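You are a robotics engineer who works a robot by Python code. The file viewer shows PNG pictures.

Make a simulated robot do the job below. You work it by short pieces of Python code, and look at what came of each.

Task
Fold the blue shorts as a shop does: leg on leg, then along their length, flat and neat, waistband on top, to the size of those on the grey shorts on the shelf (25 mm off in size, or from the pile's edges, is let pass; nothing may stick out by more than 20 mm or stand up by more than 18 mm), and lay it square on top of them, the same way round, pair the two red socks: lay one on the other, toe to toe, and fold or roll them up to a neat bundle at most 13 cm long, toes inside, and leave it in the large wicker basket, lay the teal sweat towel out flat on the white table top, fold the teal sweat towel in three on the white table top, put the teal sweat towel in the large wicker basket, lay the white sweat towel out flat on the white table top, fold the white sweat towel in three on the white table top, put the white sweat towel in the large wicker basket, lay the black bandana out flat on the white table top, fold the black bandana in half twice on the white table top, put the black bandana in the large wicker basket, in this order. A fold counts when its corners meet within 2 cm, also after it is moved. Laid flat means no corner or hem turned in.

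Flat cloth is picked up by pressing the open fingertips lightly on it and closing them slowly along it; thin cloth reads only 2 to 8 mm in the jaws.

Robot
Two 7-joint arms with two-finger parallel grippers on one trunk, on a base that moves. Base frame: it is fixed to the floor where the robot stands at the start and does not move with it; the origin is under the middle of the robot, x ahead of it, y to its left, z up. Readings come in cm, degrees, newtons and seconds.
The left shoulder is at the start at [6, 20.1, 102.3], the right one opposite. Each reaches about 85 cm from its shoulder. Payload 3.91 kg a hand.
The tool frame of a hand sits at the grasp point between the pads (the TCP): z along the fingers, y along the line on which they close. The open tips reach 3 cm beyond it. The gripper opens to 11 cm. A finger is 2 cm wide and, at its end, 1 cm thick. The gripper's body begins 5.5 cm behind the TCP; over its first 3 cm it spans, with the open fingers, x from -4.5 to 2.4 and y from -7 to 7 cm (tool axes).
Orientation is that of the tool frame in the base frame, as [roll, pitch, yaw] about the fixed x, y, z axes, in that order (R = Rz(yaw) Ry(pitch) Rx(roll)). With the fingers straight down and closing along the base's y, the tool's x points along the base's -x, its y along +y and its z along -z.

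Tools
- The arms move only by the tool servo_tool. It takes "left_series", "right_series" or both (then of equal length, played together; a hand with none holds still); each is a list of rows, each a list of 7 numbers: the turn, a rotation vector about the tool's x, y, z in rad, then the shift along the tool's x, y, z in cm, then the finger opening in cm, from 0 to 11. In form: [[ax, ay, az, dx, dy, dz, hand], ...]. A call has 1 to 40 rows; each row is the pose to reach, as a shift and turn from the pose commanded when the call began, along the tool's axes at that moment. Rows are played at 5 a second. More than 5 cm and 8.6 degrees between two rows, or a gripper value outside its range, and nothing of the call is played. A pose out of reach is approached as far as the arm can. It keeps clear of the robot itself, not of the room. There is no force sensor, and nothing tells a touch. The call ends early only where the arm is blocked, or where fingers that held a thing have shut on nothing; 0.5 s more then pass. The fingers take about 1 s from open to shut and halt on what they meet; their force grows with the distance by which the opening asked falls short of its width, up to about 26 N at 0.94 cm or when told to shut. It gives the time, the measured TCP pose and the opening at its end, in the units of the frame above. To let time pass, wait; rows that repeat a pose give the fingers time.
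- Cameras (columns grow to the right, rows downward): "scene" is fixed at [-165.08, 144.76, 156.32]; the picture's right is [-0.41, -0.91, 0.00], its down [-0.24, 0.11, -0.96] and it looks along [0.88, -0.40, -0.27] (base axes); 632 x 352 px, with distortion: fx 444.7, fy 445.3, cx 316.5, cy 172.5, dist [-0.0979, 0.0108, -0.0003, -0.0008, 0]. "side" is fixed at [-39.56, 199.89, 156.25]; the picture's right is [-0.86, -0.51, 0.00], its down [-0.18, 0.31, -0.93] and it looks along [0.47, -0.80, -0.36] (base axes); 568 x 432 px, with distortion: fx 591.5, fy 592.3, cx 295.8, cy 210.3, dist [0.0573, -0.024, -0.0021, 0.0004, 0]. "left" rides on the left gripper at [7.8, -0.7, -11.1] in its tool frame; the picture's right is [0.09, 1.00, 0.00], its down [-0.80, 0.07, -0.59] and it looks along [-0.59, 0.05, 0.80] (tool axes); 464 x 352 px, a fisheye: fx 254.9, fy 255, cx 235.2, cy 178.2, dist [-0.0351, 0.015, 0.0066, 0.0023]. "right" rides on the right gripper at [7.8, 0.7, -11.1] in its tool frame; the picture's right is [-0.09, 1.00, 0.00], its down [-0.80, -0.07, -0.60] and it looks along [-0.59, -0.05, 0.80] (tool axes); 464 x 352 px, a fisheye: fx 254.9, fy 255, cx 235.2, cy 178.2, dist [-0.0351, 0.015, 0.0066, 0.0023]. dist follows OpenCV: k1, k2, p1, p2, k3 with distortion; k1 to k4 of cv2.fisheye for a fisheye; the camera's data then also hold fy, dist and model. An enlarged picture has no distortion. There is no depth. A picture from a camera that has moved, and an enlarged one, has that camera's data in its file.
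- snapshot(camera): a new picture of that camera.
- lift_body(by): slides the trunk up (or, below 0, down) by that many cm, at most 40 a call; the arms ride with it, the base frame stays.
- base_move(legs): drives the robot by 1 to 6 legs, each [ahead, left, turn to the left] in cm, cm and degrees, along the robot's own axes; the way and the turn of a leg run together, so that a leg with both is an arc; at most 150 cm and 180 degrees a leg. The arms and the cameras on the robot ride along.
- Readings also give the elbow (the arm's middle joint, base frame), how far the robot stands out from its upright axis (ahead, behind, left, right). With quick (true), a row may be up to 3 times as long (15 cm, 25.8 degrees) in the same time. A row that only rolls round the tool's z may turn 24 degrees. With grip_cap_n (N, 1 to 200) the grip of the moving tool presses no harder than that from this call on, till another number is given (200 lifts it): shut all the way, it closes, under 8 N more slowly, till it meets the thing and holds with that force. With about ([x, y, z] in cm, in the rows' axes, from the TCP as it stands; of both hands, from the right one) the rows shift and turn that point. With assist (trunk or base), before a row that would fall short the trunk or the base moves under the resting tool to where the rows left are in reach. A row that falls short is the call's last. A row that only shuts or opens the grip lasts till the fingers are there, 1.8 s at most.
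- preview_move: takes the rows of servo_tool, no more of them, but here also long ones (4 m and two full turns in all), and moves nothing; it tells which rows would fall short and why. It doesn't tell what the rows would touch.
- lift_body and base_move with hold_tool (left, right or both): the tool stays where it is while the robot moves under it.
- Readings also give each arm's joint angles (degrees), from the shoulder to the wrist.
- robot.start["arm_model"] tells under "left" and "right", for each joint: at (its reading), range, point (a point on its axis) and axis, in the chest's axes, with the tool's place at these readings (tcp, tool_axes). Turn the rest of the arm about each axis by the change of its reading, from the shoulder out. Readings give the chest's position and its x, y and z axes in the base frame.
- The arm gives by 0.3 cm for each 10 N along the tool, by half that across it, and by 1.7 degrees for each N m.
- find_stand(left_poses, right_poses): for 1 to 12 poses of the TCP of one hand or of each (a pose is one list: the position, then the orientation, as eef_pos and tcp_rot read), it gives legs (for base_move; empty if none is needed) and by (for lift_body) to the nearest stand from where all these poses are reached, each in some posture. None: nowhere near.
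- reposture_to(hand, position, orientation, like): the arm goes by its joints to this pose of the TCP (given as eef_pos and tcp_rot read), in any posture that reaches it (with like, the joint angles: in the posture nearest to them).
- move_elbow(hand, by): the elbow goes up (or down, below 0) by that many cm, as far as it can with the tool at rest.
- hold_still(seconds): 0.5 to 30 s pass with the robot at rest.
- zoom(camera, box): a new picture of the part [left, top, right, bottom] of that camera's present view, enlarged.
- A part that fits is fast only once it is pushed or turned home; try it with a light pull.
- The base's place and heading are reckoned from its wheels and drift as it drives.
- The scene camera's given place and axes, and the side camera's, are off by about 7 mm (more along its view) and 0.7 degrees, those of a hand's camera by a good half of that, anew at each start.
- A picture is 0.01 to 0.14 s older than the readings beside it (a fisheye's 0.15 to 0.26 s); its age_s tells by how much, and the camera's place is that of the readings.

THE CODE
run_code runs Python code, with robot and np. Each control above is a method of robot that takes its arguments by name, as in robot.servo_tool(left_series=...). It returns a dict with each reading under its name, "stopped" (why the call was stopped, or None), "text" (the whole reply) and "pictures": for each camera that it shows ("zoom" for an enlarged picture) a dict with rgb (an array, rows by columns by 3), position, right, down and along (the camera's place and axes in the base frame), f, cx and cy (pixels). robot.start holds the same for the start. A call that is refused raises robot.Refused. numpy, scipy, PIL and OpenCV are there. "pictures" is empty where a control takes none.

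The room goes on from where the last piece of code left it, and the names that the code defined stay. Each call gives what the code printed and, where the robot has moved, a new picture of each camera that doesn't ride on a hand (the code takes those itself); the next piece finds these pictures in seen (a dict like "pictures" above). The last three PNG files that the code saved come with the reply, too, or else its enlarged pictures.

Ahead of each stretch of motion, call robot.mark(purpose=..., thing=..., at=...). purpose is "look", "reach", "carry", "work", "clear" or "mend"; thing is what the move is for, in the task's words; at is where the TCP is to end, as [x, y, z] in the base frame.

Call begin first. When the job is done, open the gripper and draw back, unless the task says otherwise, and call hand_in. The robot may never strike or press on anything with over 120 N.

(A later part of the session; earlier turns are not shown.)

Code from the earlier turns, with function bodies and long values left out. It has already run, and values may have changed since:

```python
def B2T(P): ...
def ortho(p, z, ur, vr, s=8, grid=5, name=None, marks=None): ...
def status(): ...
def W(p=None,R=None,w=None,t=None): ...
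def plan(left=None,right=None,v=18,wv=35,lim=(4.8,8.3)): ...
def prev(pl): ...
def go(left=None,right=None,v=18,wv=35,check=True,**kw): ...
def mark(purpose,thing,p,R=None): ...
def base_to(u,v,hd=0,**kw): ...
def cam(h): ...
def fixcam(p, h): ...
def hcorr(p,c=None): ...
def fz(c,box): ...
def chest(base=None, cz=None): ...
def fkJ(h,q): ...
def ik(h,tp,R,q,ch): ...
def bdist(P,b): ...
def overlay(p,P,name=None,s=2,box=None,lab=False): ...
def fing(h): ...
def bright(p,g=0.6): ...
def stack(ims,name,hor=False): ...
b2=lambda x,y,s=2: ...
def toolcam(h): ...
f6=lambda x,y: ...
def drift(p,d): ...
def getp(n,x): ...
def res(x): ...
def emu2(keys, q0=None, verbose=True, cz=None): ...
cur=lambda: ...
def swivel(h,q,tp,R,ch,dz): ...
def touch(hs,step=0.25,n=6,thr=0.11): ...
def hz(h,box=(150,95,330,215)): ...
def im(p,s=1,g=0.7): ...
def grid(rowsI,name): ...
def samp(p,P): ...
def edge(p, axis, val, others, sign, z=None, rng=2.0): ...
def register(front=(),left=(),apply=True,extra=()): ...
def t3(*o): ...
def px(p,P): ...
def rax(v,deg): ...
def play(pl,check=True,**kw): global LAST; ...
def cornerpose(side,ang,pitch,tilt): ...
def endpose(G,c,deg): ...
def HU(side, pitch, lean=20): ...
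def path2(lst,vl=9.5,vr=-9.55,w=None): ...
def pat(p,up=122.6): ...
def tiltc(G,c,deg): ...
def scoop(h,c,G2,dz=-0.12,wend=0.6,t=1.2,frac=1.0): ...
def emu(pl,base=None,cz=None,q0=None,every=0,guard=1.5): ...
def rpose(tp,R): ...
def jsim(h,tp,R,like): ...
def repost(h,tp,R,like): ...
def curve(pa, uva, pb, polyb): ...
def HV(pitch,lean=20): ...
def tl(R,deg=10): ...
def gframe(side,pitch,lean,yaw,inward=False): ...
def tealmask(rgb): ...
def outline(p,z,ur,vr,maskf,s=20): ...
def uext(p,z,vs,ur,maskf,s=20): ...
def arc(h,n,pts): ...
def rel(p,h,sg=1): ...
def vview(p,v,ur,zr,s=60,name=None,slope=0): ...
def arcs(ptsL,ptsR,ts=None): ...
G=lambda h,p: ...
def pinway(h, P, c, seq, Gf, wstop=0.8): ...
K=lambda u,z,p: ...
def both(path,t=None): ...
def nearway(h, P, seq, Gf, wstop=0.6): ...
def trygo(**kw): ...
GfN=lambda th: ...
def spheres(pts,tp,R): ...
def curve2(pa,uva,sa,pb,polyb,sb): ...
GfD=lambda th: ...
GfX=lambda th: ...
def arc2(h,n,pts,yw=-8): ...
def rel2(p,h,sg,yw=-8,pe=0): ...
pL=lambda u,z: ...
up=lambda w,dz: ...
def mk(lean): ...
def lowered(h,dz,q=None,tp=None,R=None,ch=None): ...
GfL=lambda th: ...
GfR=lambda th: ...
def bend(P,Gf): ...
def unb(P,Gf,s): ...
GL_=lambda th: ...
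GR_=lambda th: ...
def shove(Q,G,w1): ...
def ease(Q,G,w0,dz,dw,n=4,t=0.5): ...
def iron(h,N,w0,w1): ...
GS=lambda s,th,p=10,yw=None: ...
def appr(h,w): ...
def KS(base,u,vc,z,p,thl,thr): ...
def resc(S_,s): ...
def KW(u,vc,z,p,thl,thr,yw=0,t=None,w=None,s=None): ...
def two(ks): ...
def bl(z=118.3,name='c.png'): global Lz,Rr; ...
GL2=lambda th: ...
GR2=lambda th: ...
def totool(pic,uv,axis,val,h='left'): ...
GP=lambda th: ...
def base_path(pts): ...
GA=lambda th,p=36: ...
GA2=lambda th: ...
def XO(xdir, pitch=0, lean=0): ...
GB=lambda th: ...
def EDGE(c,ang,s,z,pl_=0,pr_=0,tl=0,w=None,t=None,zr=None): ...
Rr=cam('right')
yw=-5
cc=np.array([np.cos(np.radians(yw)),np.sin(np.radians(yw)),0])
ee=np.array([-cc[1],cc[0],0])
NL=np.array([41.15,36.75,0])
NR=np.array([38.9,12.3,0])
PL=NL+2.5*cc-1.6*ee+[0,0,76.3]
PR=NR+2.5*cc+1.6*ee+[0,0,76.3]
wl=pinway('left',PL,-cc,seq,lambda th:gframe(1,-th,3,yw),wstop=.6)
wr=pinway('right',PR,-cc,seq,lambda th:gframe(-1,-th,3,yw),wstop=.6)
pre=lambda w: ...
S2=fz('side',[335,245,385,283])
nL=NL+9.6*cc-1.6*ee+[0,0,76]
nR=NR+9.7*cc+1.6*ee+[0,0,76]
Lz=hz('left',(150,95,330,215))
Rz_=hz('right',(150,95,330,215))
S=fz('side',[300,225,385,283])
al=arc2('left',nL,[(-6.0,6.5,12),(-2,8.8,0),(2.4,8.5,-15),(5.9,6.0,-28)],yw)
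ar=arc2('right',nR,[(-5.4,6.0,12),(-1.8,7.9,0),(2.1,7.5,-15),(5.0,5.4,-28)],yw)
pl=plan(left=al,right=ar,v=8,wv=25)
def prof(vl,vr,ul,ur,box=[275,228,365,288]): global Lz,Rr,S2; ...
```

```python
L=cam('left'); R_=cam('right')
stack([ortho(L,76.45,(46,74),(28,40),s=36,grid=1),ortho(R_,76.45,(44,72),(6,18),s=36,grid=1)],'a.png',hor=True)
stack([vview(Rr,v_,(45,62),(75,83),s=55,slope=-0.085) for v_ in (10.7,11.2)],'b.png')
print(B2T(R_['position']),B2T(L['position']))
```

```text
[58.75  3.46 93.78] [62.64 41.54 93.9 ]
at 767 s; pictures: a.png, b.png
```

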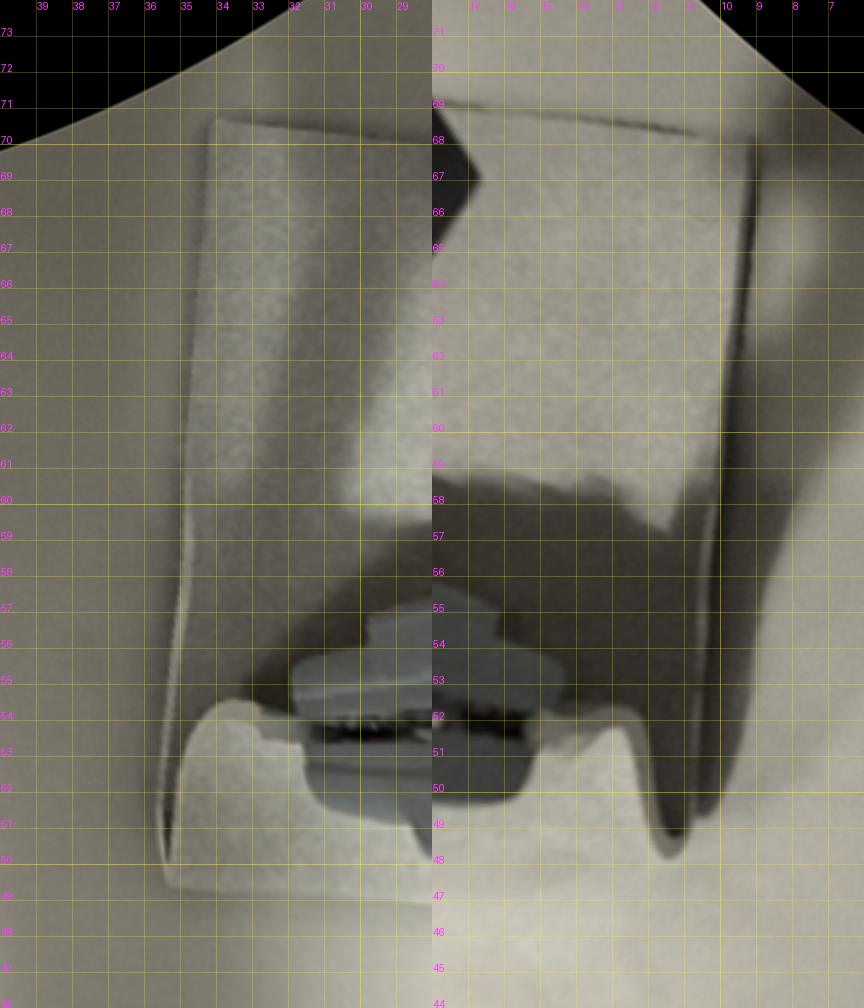

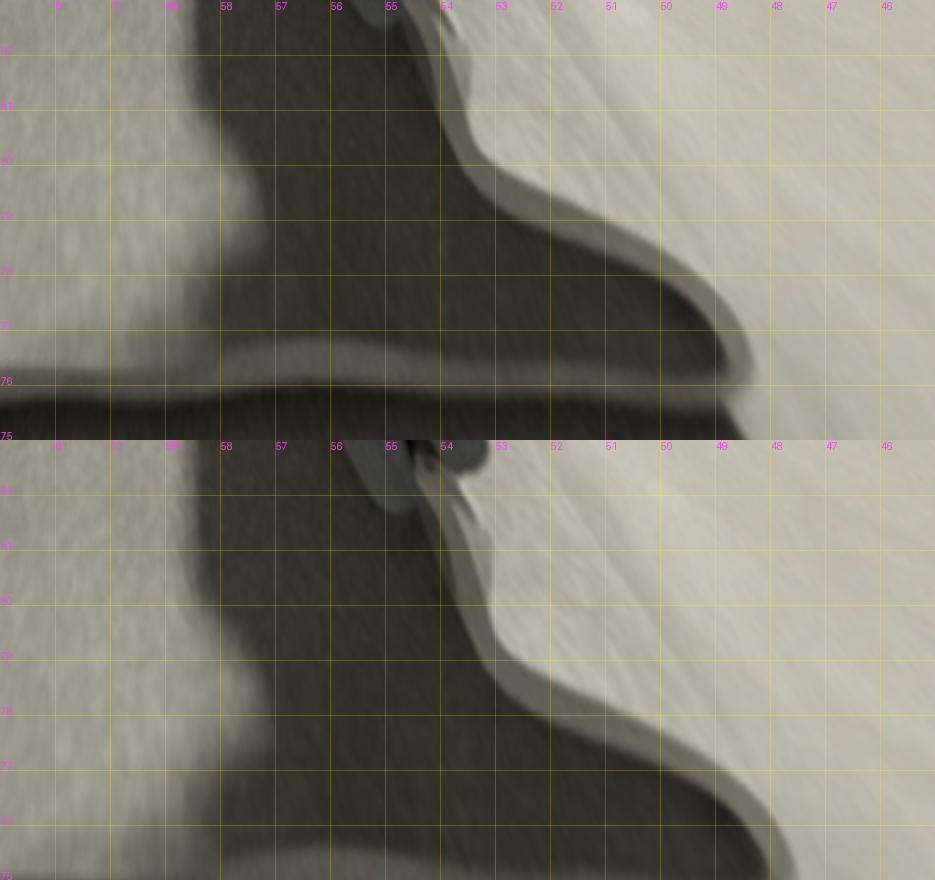

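```python
rl=rel2((59.55,33.5,78.3),'left',-1,yw); rr=rel2((55.75,12.0,78.6),'right',-1,yw)
mark('work','white sweat towel',rl[0]['p'],rl[0]['R'])
pl=plan(left=rl,right=rr); emu(pl)
try: play(pl)
except RuntimeError as e: print(e)
status()
prof(35.3,10.2,(47,73),(45,71))
stack([ortho(Lz,77.0,(46,74),(26,40),s=36,grid=1),ortho(Rr,77.0,(44,72),(6,20),s=36,grid=1)],'c.png',hor=True)
```

```text
left rows 16 q [  7.  63.  33.  68. -44.  78. -60.] elbow [ 43.  52. 116.] wrist [ 66.  34. 105.] err 0.05 {'shelf': 2.4, 'table': 6.1, 'bfront': 5.2, 'bright': 5.2}
right rows 16 q [ 20.  64.  51.  80. -57.  81. -40.] elbow [ 41. -12. 113.] wrist [ 62.  10. 105.] err 0.04 {'shelf': 3.8, 'table': 6.4}
arm-arm 7.4
t 770.6 base [ 6.64 23.24] 0.32 chest z 102.43
  left tip [61.07 33.41 81.88] dev [ 0.03  0.05 -0.02] 0.21 w 5.1 elbow [ 42.45  52.19 115.5 ] q [7.6, 63.1, 34.2, 68.0, -45.1, 79.0, -59.6]
  right tip [57.33 11.88 82.14] dev [ 0.08  0.01 -0.06] 0.09 w 4.84 elbow [ 41.25 -11.96 113.1 ] q [19.9, 63.5, 51.3, 80.4, -56.7, 80.5, -39.8]
at 771 s; pictures: scene, side, a.png, b.png, c.png
```

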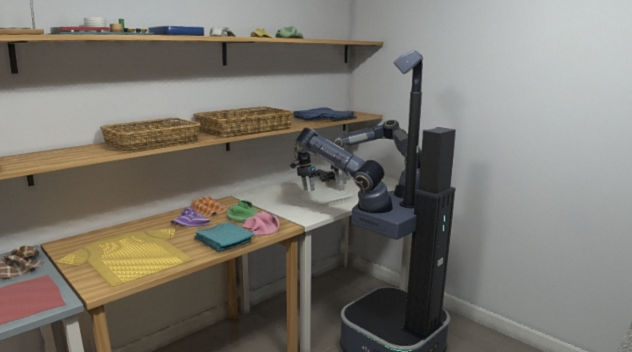

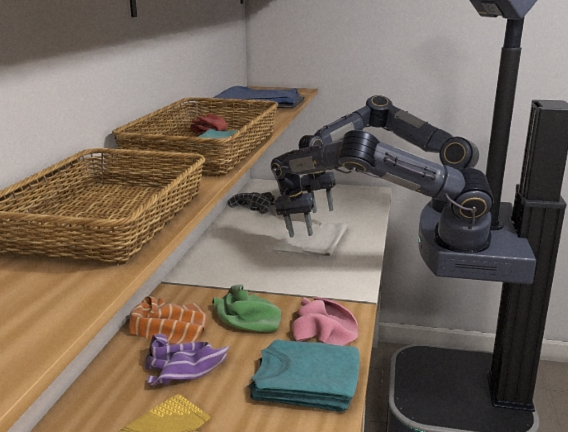

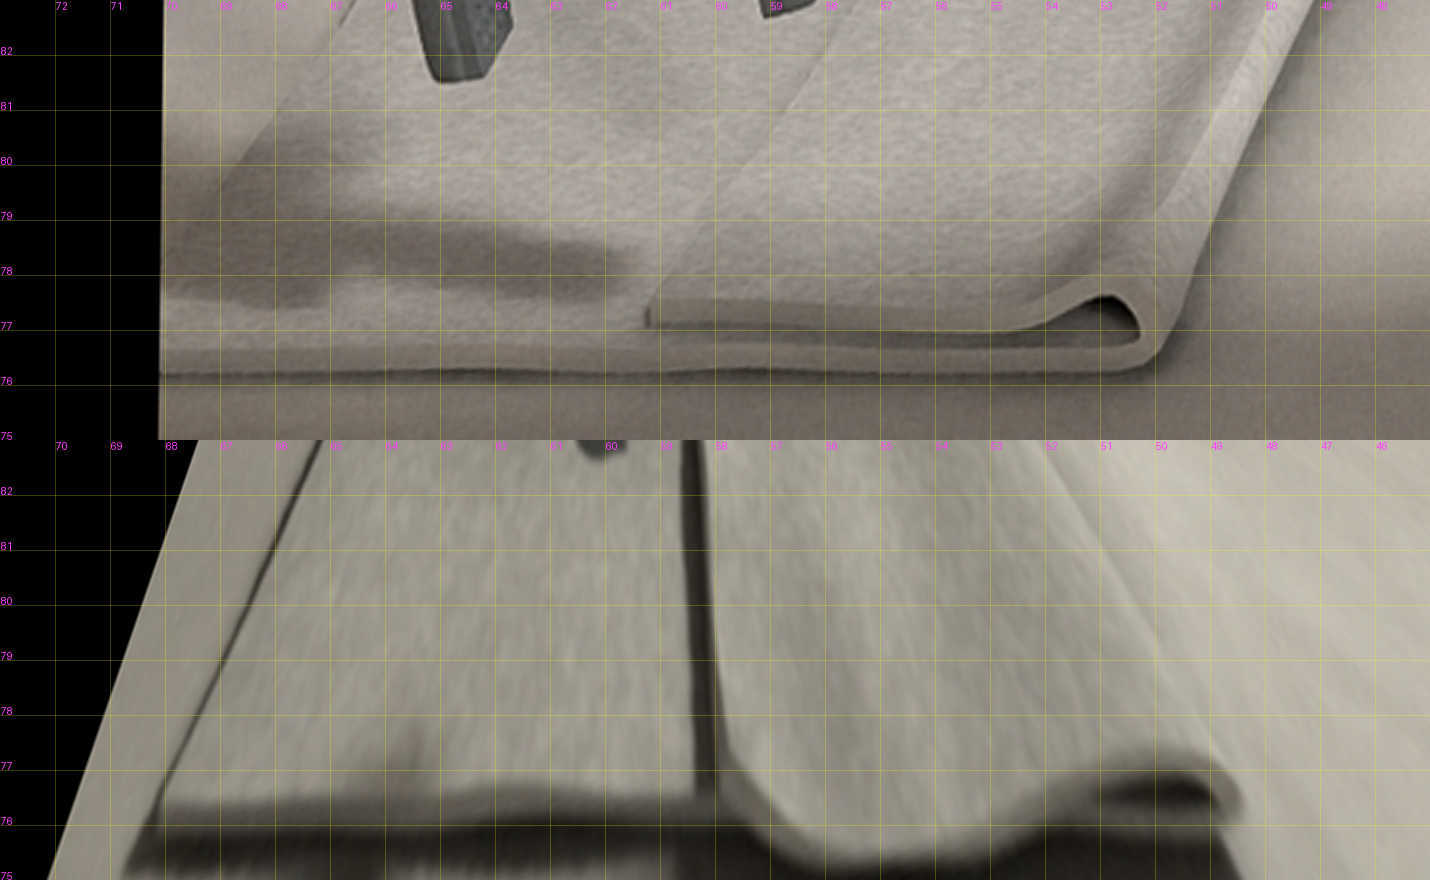

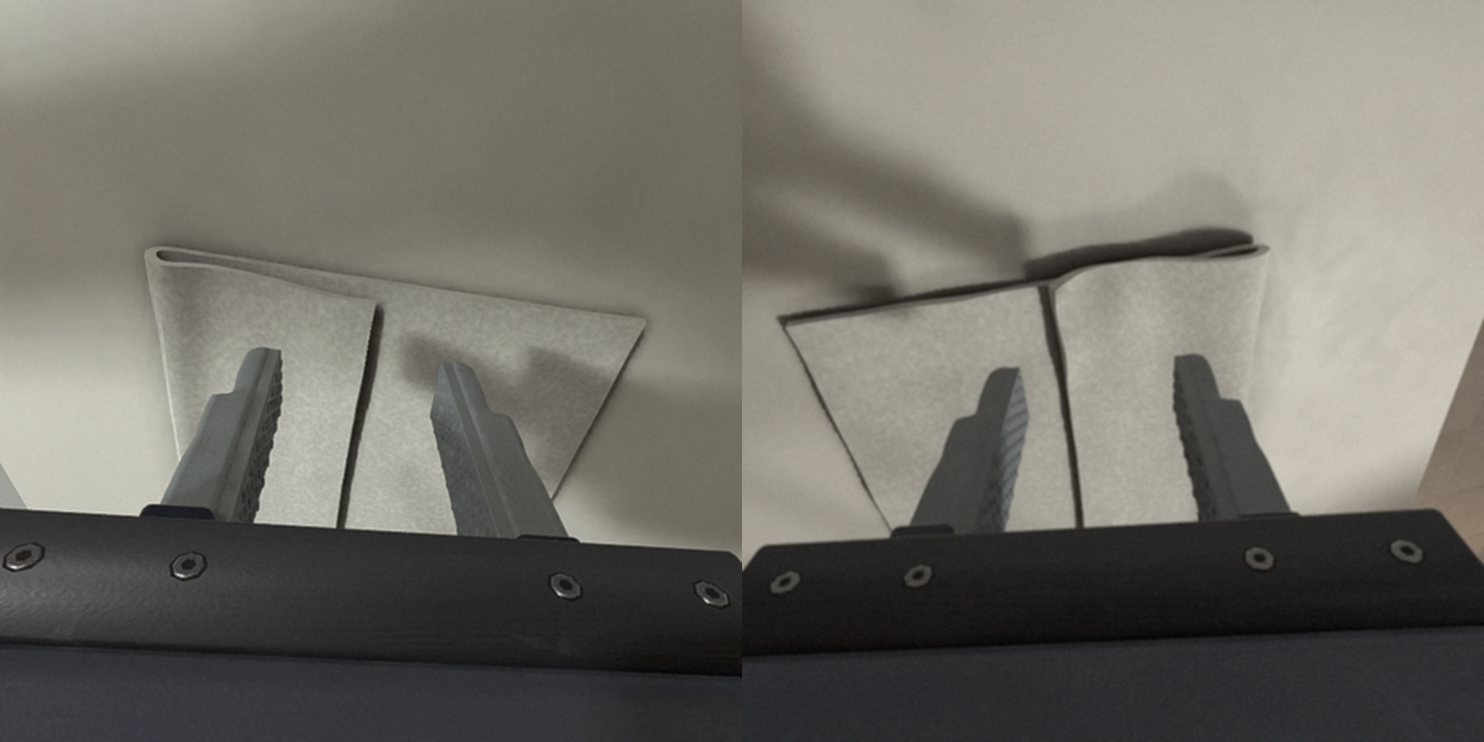

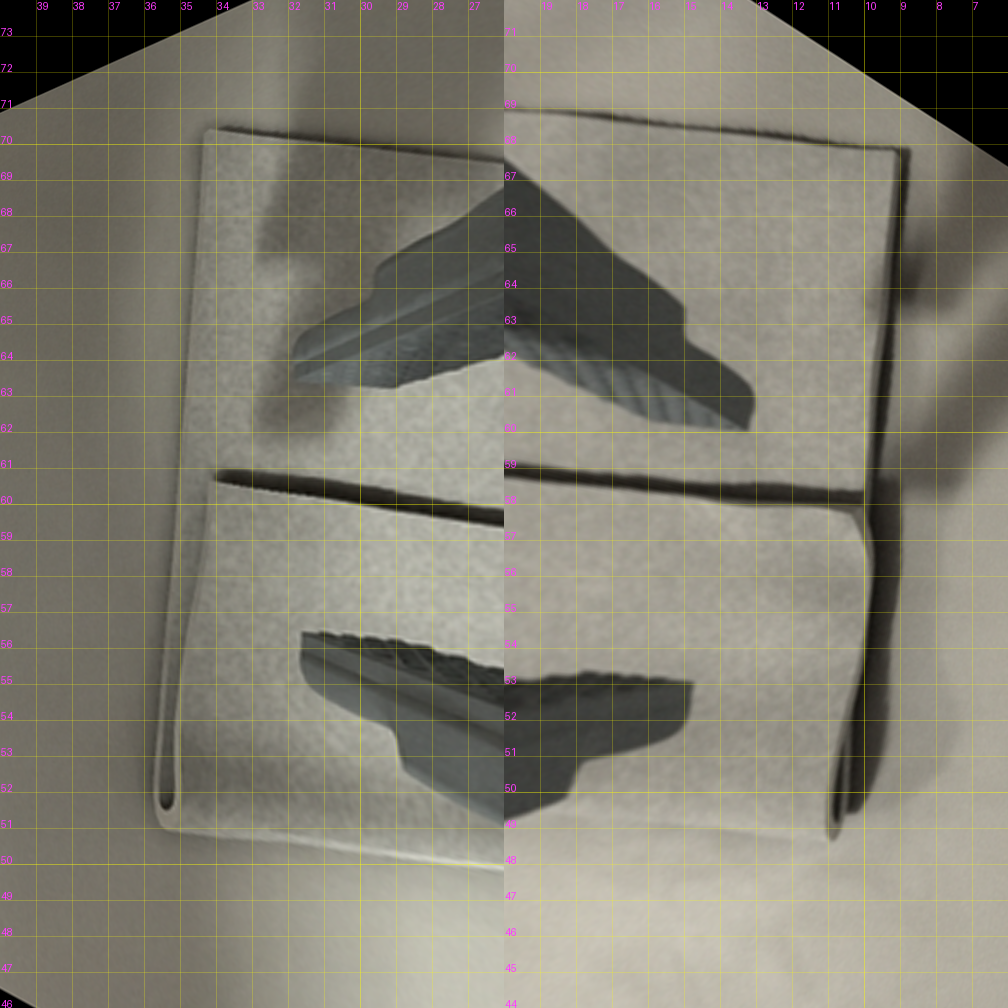

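```python
yw=-5.5; cc=np.array([np.cos(np.radians(yw)),np.sin(np.radians(yw)),0]); ee=np.array([-cc[1],cc[0],0])
FL=np.array([70.65,34.3,0]);FR=np.array([68.2,9.35,0])
def farpins():
    global PL,PR,wl,wr
    PL=FL-2.6*cc-1.6*ee+[0,0,76.28]; PR=FR-2.6*cc+1.6*ee+[0,0,76.22]
    seq=[(-2.5,3.5,.8),(-3,2.5,.5),(-3,1.7,.5),(-3,.8,.5),(-3,0,.5)]
    wl=pinway('left',PL,cc,seq,lambda th:gframe(1,th,3,yw),wstop=.6); wr=pinway('right',PR,cc,seq,lambda th:gframe(-1,th,3,yw),wstop=.6)
farpins()
mark('reach','white sweat towel',wl[-1]['p'],wl[-1]['R'])
pre=lambda w,dz=1.5:W(w['p']+[0,0,dz],w['R'],w['w'],.6)
pl=plan(left=[pre(wl[0],2.5)],right=[pre(wr[0],2.5)],v=12); emu(pl); play(pl); status()
Lz=hz('left',(110,60,350,240)); Rr=hz('right',(110,60,350,240))
stack([ortho(Lz,76.45,(58,74),(27,39),s=50,grid=1),ortho(Rr,76.45,(56,72),(5,17),s=50,grid=1)],'a.png',hor=True)
```

```text
left rows 7 q [  4.  72.  33.  51. -50.  74. -66.] elbow [ 45.  49. 111.] wrist [ 71.  34. 102.] err 0.05 {'shelf': 2.4, 'bfront': 5.3, 'bright': 5.3}
right rows 7 q [ 15.  72.  48.  61. -64.  77. -49.] elbow [ 44.  -8. 109.] wrist [ 68.  10. 102.] err 0.04 {'shelf': 3.7}
arm-arm 7.8
t 772.5 base [ 6.64 23.24] 0.32 chest z 102.37
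  left tip [69.72 32.74 78.7 ] dev [ 0.08 -0.04 -0.01] 0.25 w 3.56 elbow [ 44.65  48.82 111.4 ] q [4.0, 72.1, 31.9, 51.2, -49.6, 74.1, -66.3]
  right tip [67.6  11.09 78.57] dev [ 0.09  0.07 -0.08] 0.11 w 3.54 elbow [ 43.88  -8.39 109.3 ] q [14.9, 72.1, 47.9, 61.5, -64.5, 76.5, -48.7]
at 772 s; pictures: scene, side, a.png
```

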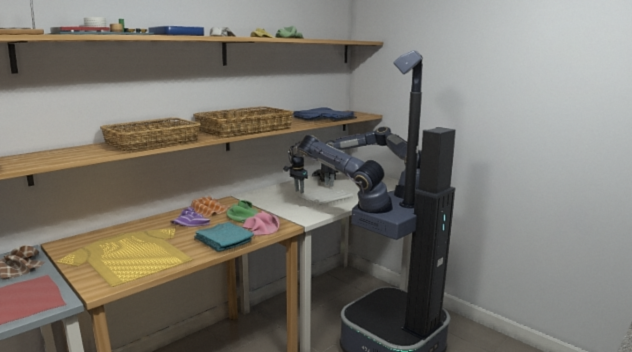

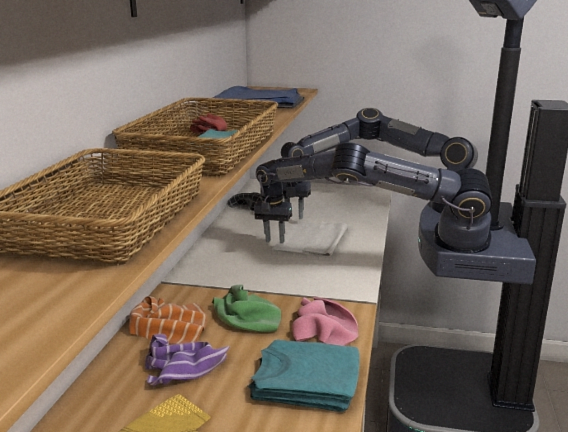

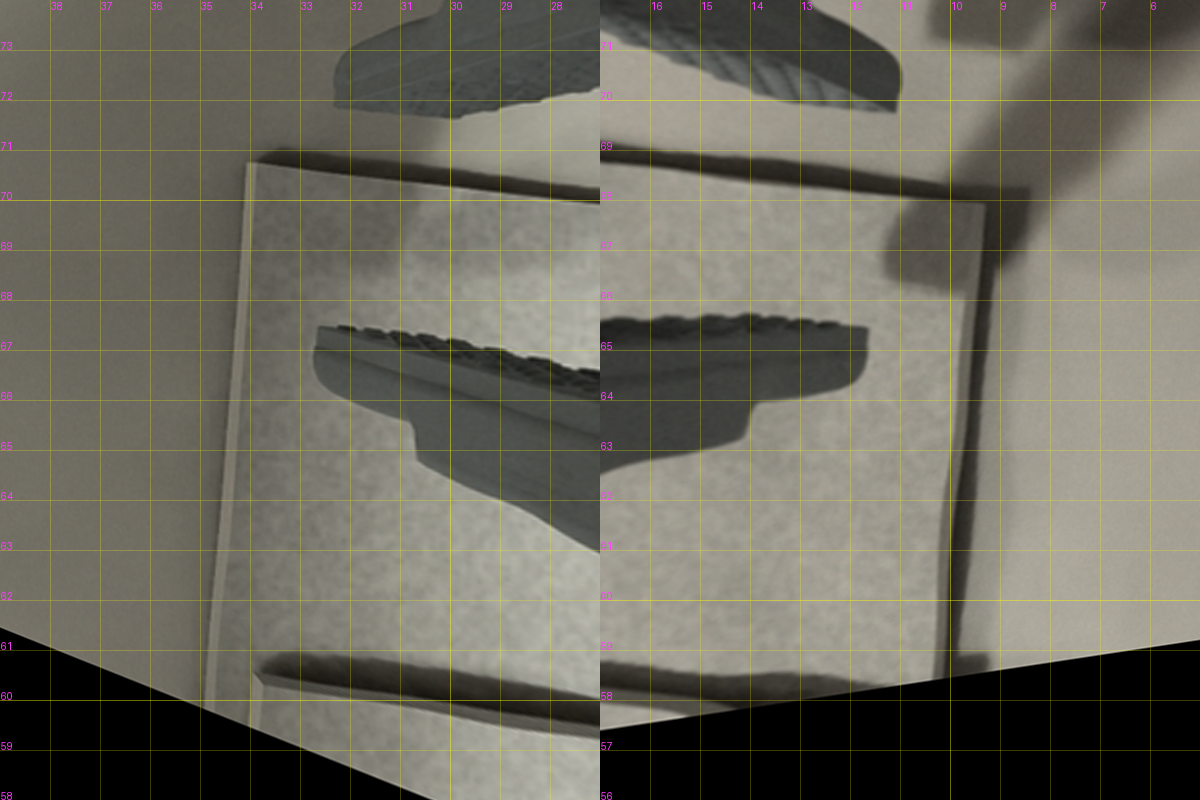

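```python
FL=np.array([70.75,34.0,0]);FR=np.array([67.95,9.5,0]); farpins()
pl=plan(left=wl+[W(t=.4)],right=wr+[W(t=.4)]); emu(pl)
try: play(pl)
except RuntimeError as e: print(e)
status()
Lz=hz('left',(150,95,330,215)); Rz_=hz('right',(150,95,330,215)); S=fz('side',[262,228,347,286])
stack([im(Lz,1.7,.8),im(Rz_,1.7,.8)],'a.png',hor=True); im(S,1.8,1.0).save('b.png')
```

```text
left rows 18 q [  5.  73.  31.  55. -50.  71. -65.] elbow [ 45.  49. 111.] wrist [ 70.  34. 100.] err 0.05 {'shelf': 3.8, 'bfront': 6.6, 'bright': 6.6}
right rows 18 q [ 16.  73.  47.  66. -66.  73. -46.] elbow [ 44.  -9. 109.] wrist [ 67.  10. 100.] err 0.05 {'shelf': 4.9}
arm-arm 7.4
t 777.5 base [ 6.63 23.24] 0.32 chest z 102.38
  left tip [68.32 32.47 76.47] dev [ 0.01 -0.15  0.21] 0.56 w 0.28 elbow [ 44.8   49.19 110.8 ] q [5.0, 72.9, 31.0, 54.4, -49.4, 71.4, -65.2]
  right tip [65.91 11.32 76.57] dev [0.1  0.01 0.36] 0.23 w 0.4 elbow [ 43.66  -8.95 109.  ] q [15.9, 72.3, 46.3, 65.7, -64.8, 73.5, -46.3]
at 778 s; pictures: scene, side, a.png, b.png
```

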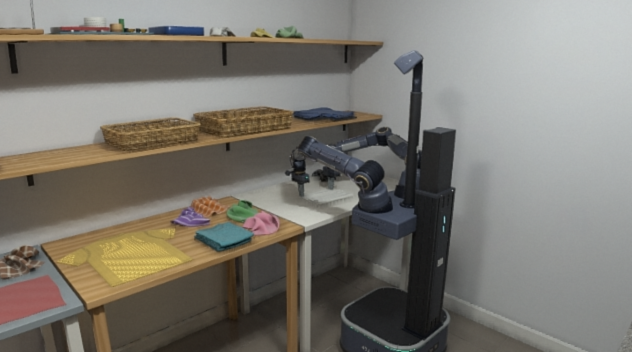

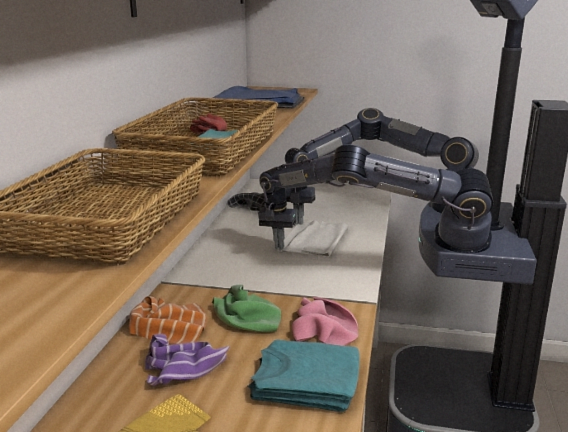

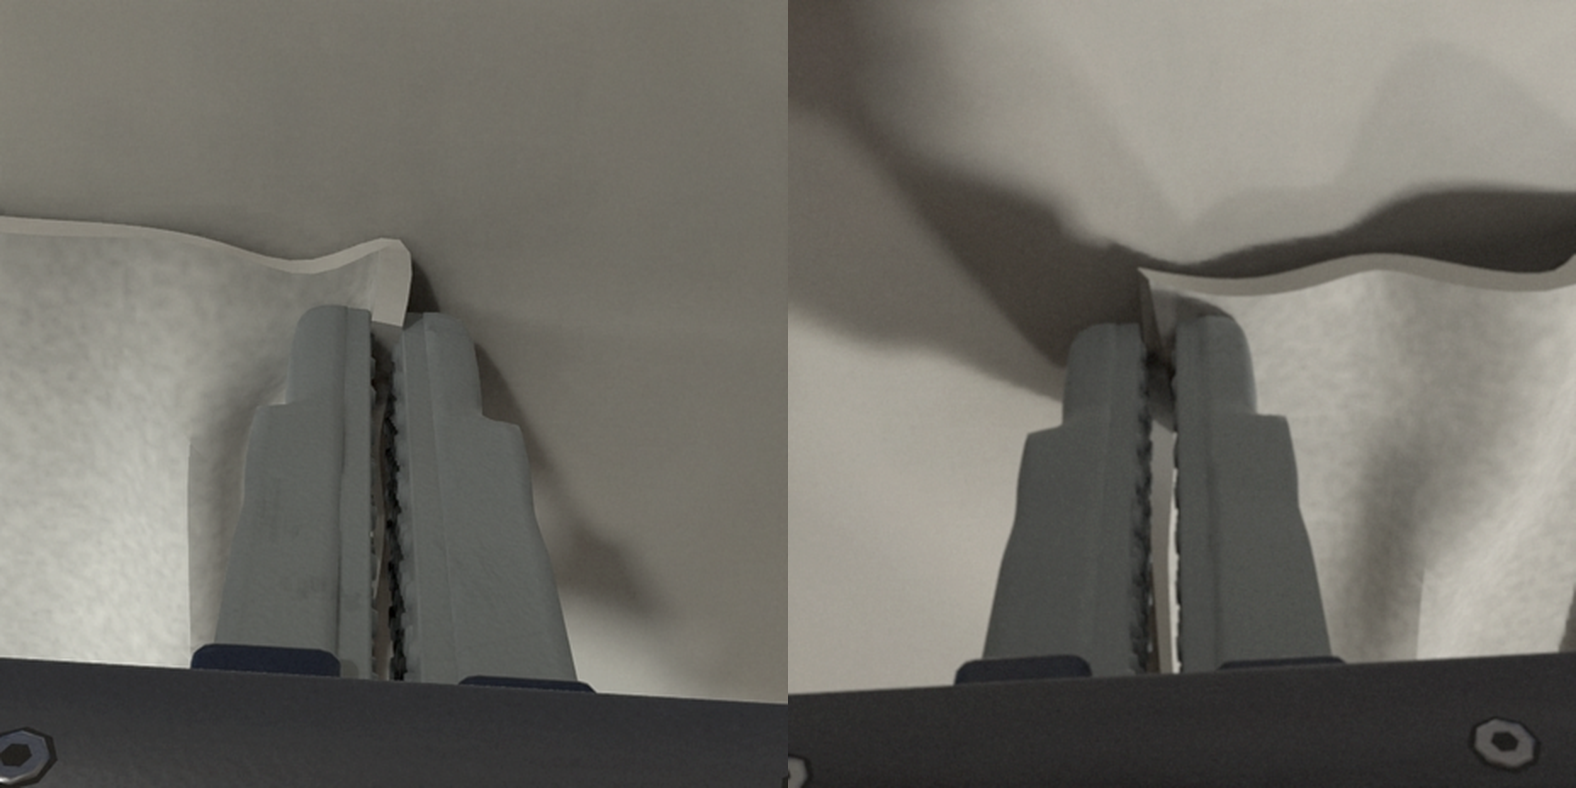

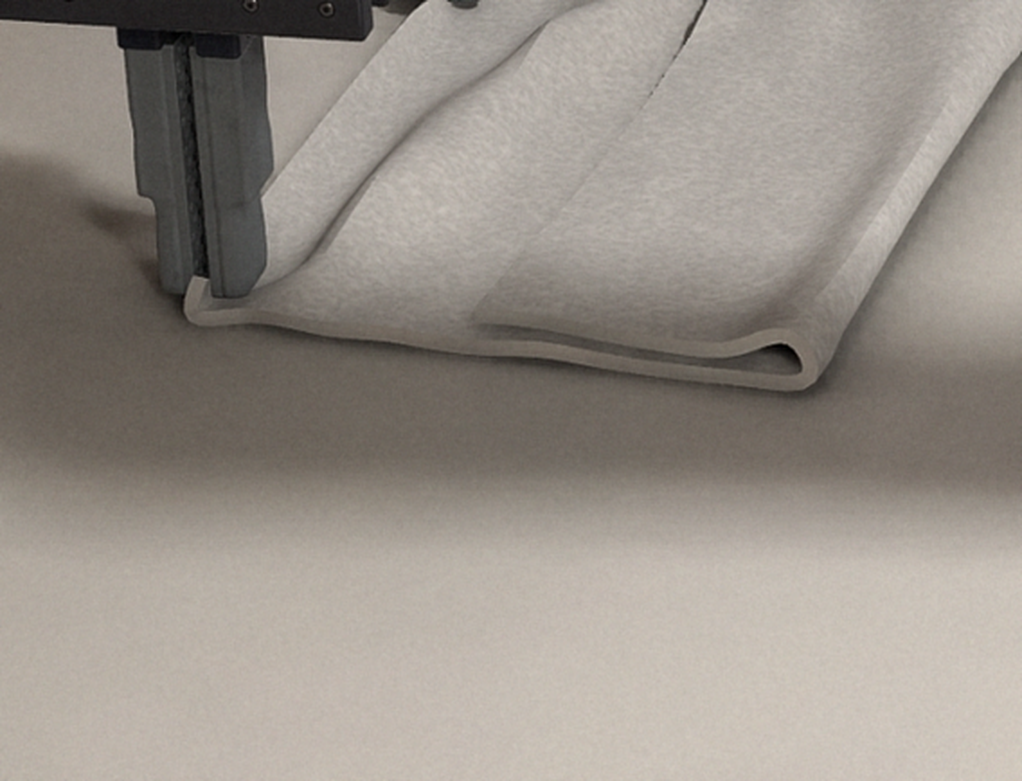

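```python
nL=FL-10.2*cc-1.55*ee+[0,0,76]; nR=FR-10.1*cc+1.6*ee+[0,0,76]
mark('work','white sweat towel',nL+7.9*cc+[0,0,3],gframe(1,-10,3,yw))
trygo(left=arc2('left',nL,[(7.9,3.0,-10)],yw),right=arc2('right',nR,[(8.0,3.0,-10)],yw),v=4); status()
Lz=hz('left',(150,95,330,215)); Rz_=hz('right',(150,95,330,215)); S=fz('side',[262,215,352,283])
stack([im(Lz,1.7,.8),im(Rz_,1.7,.8)],'a.png',hor=True); im(S,1.8,1.0).save('b.png')
```

```text
t 779.2 base [ 6.64 23.24] 0.32 chest z 102.36
  left tip [68.43 32.65 78.94] dev [ 0.12 -0.02 -0.06] 0.26 w 0.26 elbow [ 45.36  47.12 110.  ] q [1.9, 75.4, 31.4, 43.3, -46.2, 83.8, -69.6]
  right tip [66.07 11.33 78.96] dev [ 0.05  0.03 -0.04] 0.18 w 0.25 elbow [ 44.33  -7.28 108.8 ] q [13.1, 73.6, 47.4, 56.3, -59.3, 83.6, -51.8]
at 779 s; pictures: scene, side, a.png, b.png
```

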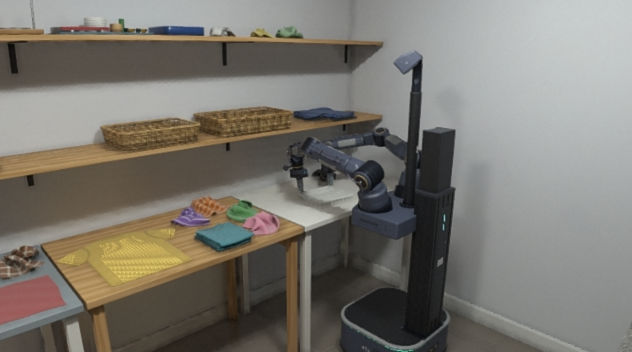

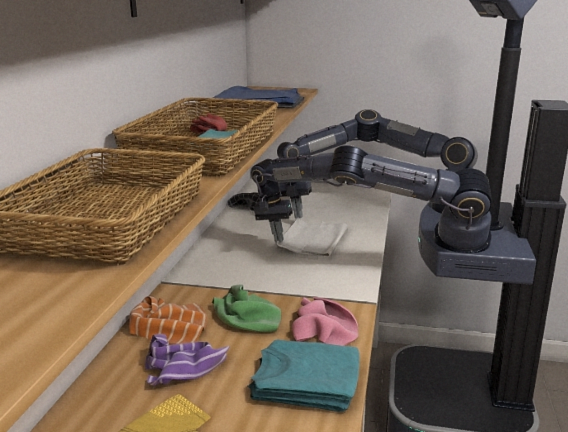

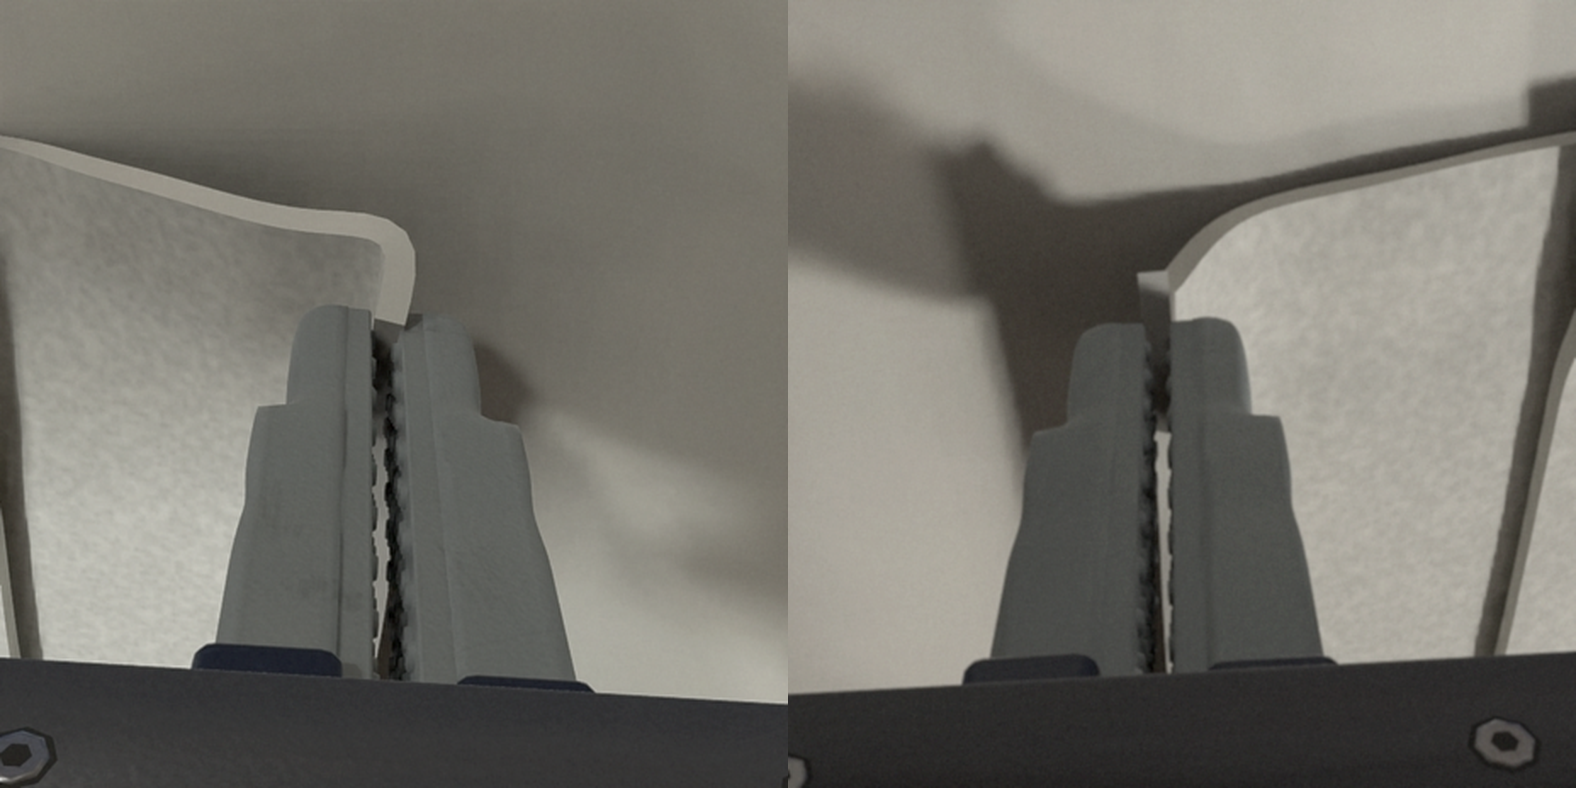

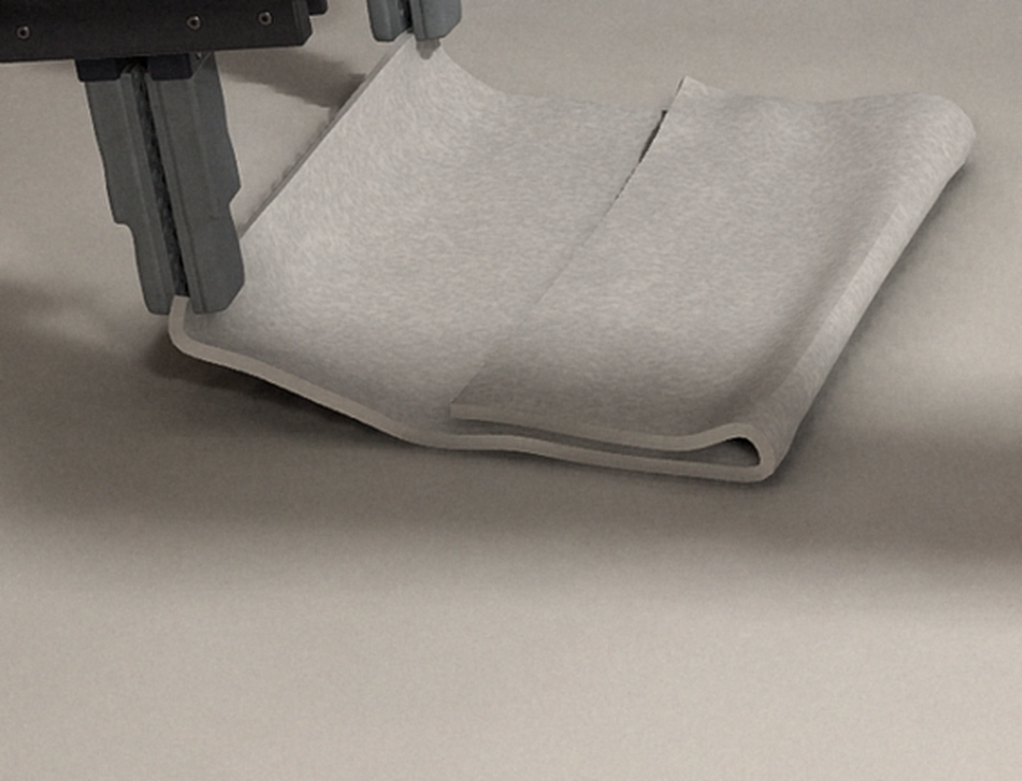

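```python
al=arc2('left',nL,[(5.5,6.4,-10),(1.8,8.6,2),(-2.4,8.4,16),(-5.9,6.2,28)],yw); ar=arc2('right',nR,[(5.9,6.7,-10),(1.9,9.0,2),(-2.5,8.8,16),(-6.2,6.4,28)],yw)
mark('work','white sweat towel',al[-1]['p'],al[-1]['R'])
pl=plan(left=al,right=ar,v=8,wv=25); emu(pl,guard=0.8)
try: play(pl)
except RuntimeError as e: print(e)
status()
prof(35.3,10.4,(47,67),(45,65),box=[285,232,355,284])
stack([ortho(Lz,77.0,(47,65),(28,40),s=44,grid=1),ortho(Rr,77.0,(45,63),(6,18),s=44,grid=1)],'c.png',hor=True)
```

```text
left rows 14 q [   2.   38.   17.  122. -101.   27.    4.] elbow [ 33.  53. 127.] wrist [ 44.  36. 103.] err 0.04 {'shelf': 0.4, 'bfront': 3.3, 'bright': 3.3}
right rows 14 q [  16.   45.   42.  126. -105.   52.   16.] elbow [ 36. -12. 122.] wrist [ 41.  12. 103.] err 0.05 {'shelf': 0.7}
arm-arm 7.4
Traceback (most recent call last):
  File "code271", line 3, in <module>
    pl=plan(left=al,right=ar,v=8,wv=25); emu(pl,guard=0.8)
                                         ~~~^^^^^^^^^^^^^^
  File "code66", line 18, in emu
    if guard is not None and worst<guard: raise RuntimeError('clearance %.1f'%worst)
                                          ^^^^^^^^^^^^^^^^^^^^^^^^^^^^^^^^^^^^^^^^^^
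RuntimeError: clearance 0.4
at 779 s; pictures: none, as the robot has not moved
```

```python
al=arc2('left',nL,[(5.3,5.9,0),(1.6,8.2,10),(-2.4,8.3,20),(-5.9,6.2,28)],yw); ar=arc2('right',nR,[(5.8,6.3,0),(1.8,8.7,10),(-2.5,8.7,20),(-6.2,6.4,28)],yw)
pl=plan(left=al,right=ar,v=8,wv=25); emu(pl)
try: play(pl)
except RuntimeError as e: print(e)
status()
prof(35.3,10.4,(47,67),(45,65),box=[285,232,355,284])
stack([ortho(Lz,77.0,(47,65),(28,40),s=44,grid=1),ortho(Rr,77.0,(45,63),(6,18),s=44,grid=1)],'c.png',hor=True)
```

```text
left rows 13 q [   2.   38.   16.  122. -101.   27.    4.] elbow [ 33.  53. 127.] wrist [ 44.  36. 103.] err 0.04 {'shelf': 1.9, 'bfront': 4.9, 'bright': 4.9}
right rows 13 q [  16.   45.   42.  126. -105.   52.   16.] elbow [ 36. -12. 122.] wrist [ 41.  12. 103.] err 0.05 {'shelf': 2.5}
arm-arm 7.4
t 782.2 base [ 6.64 23.24] 0.32 chest z 102.43
  left tip [54.59 33.98 82.18] dev [ 0.01 -0.02 -0.02] 0.44 w 0.25 elbow [ 33.43  53.37 127.  ] q [3.3, 38.1, 18.6, 121.6, -100.5, 28.0, 2.5]
  right tip [51.92 12.69 82.36] dev [ 0.04  0.04 -0.04] 0.35 w 0.25 elbow [ 36.03 -12.33 121.7 ] q [18.2, 46.6, 43.9, 126.0, -105.4, 53.1, 15.4]
at 782 s; pictures: scene, side, a.png, b.png, c.png
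```

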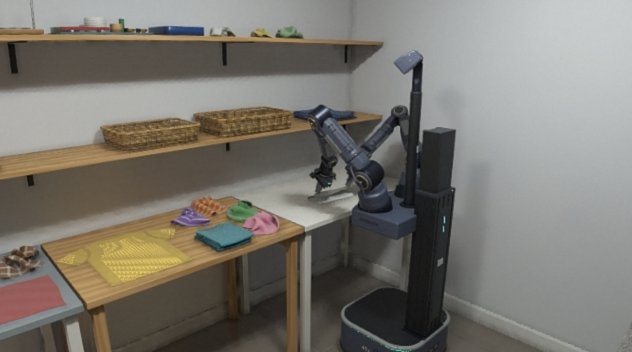

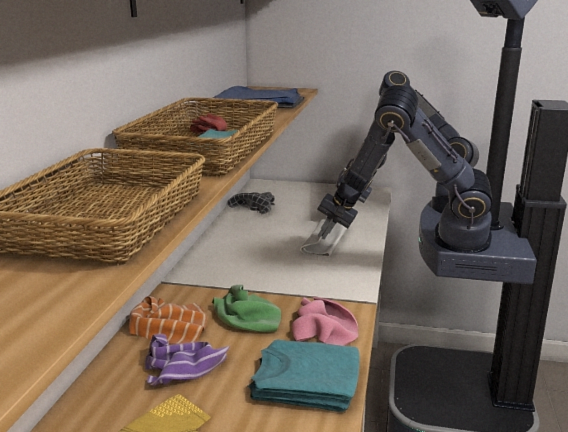

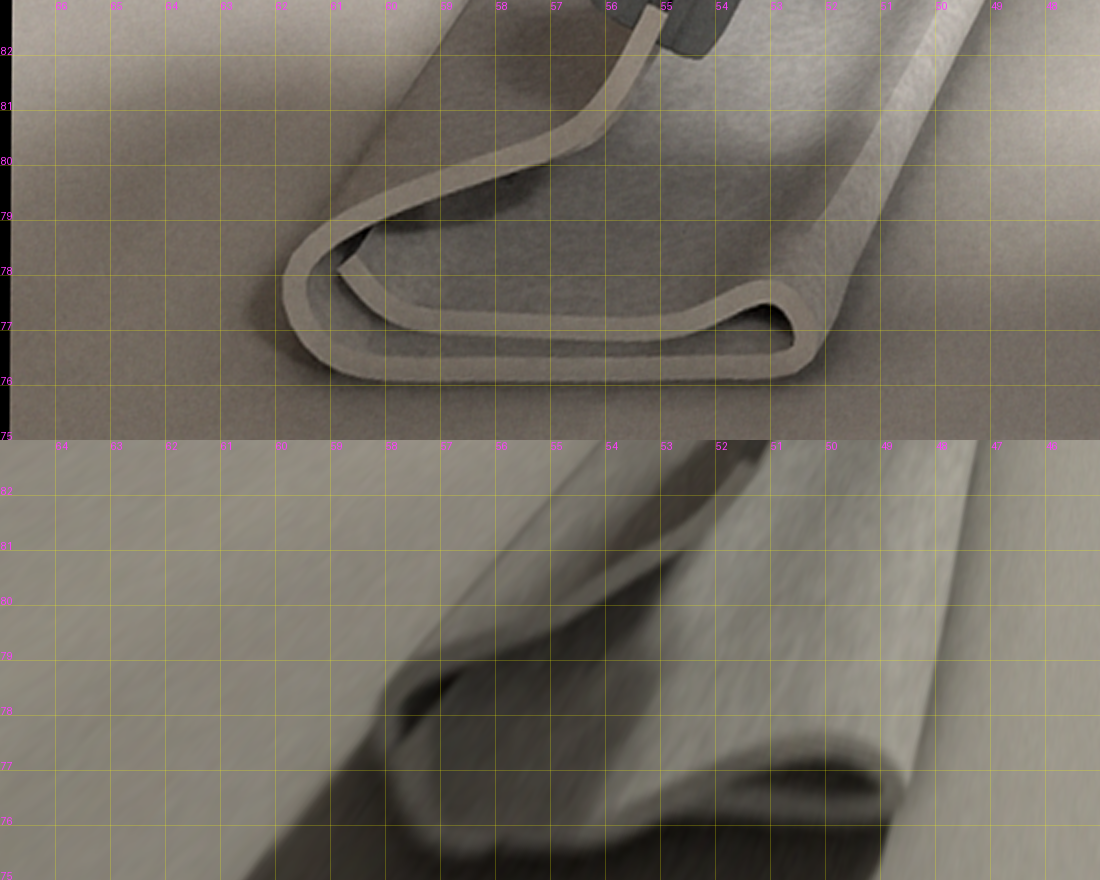

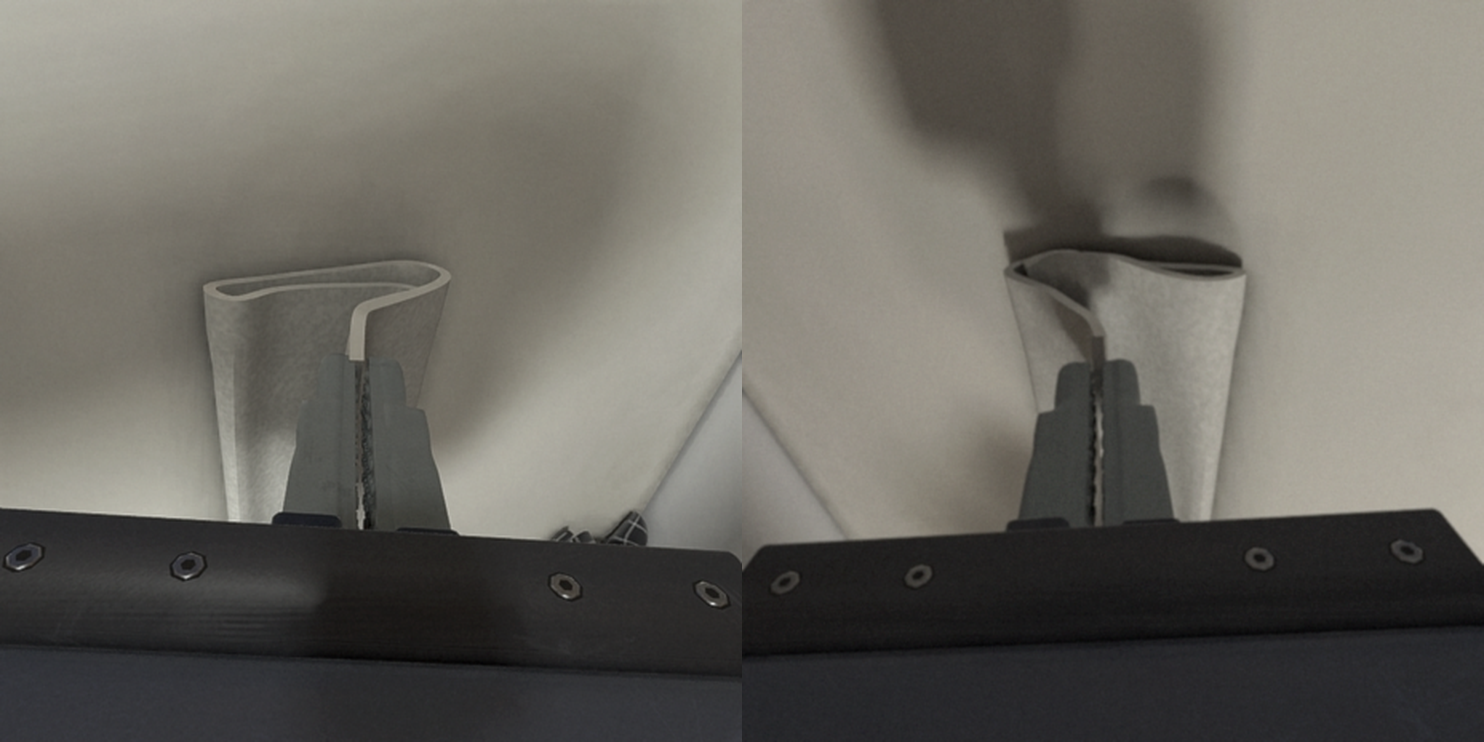

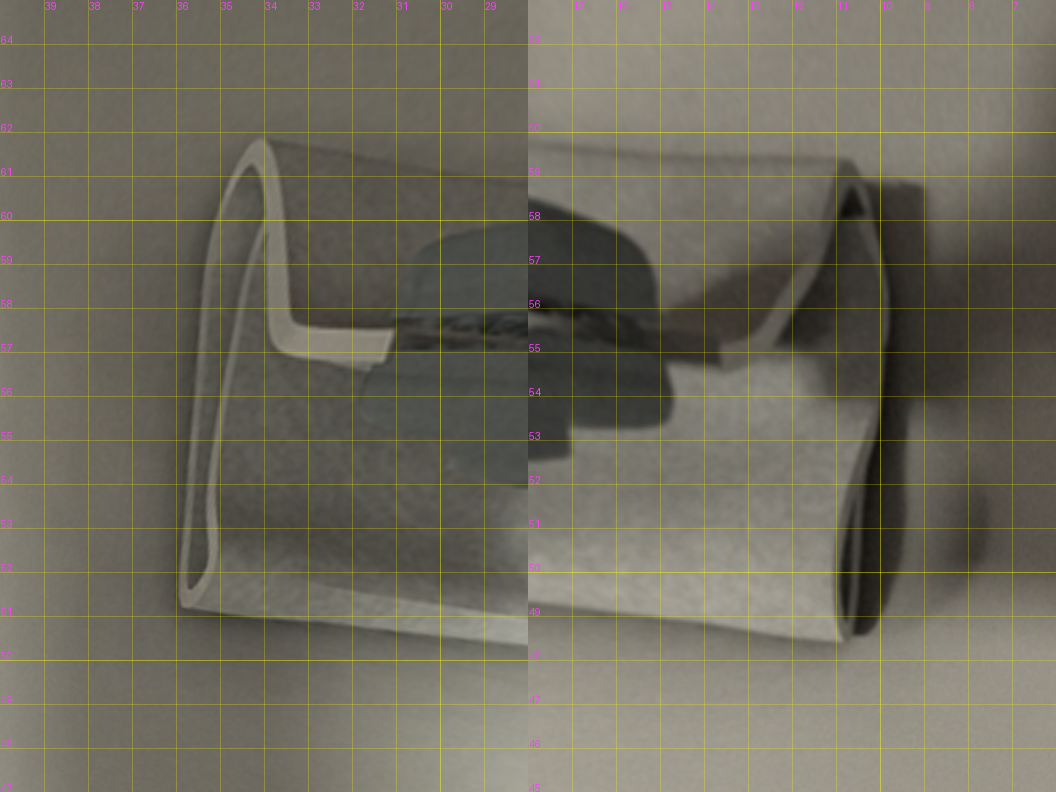

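```python
rl=rel2((52.85,34.15,79.2),'left',1,yw); rr=rel2((49.7,12.65,79.1),'right',1,yw)
mark('work','white sweat towel',rl[0]['p'],rl[0]['R'])
rl[0]['t']=1.2
pl=plan(left=rl[:1],right=rr[:1]); emu(pl)
try: play(pl)
except RuntimeError as e: print(e)
status()
prof(35.3,10.7,(47,67),(45,65),box=[285,232,355,284])
stack([ortho(Lz,77.0,(47,65),(28,40),s=44,grid=1),ortho(Rr,77.0,(45,63),(6,18),s=44,grid=1)],'c.png',hor=True)
```

```text
left rows 8 q [  10.   45.   23.  129. -132.   38.   29.] elbow [ 36.  55. 123.] wrist [40. 37. 99.] err 0.05 {'table': 6.9}
right rows 8 q [  17.   54.   39.  133. -125.   62.   33.] elbow [ 39. -11. 118.] wrist [37. 13. 99.] err 0.03 {'table': 6.8}
arm-arm 7.5
t 784.3 base [ 6.64 23.24] 0.32 chest z 102.43
  left tip [52.88 34.16 79.18] dev [ 0.03  0.01 -0.02] 0.22 w 0.25 elbow [ 36.1   55.42 123.4 ] q [10.4, 45.0, 23.4, 128.9, -132.2, 38.4, 29.0]
  right tip [49.8  12.68 79.03] dev [ 0.1   0.03 -0.07] 0.26 w 0.25 elbow [ 39.04 -11.28 118.4 ] q [16.7, 54.1, 39.3, 133.0, -125.2, 61.5, 33.1]
at 784 s; pictures: scene, side, a.png, b.png, c.png
```

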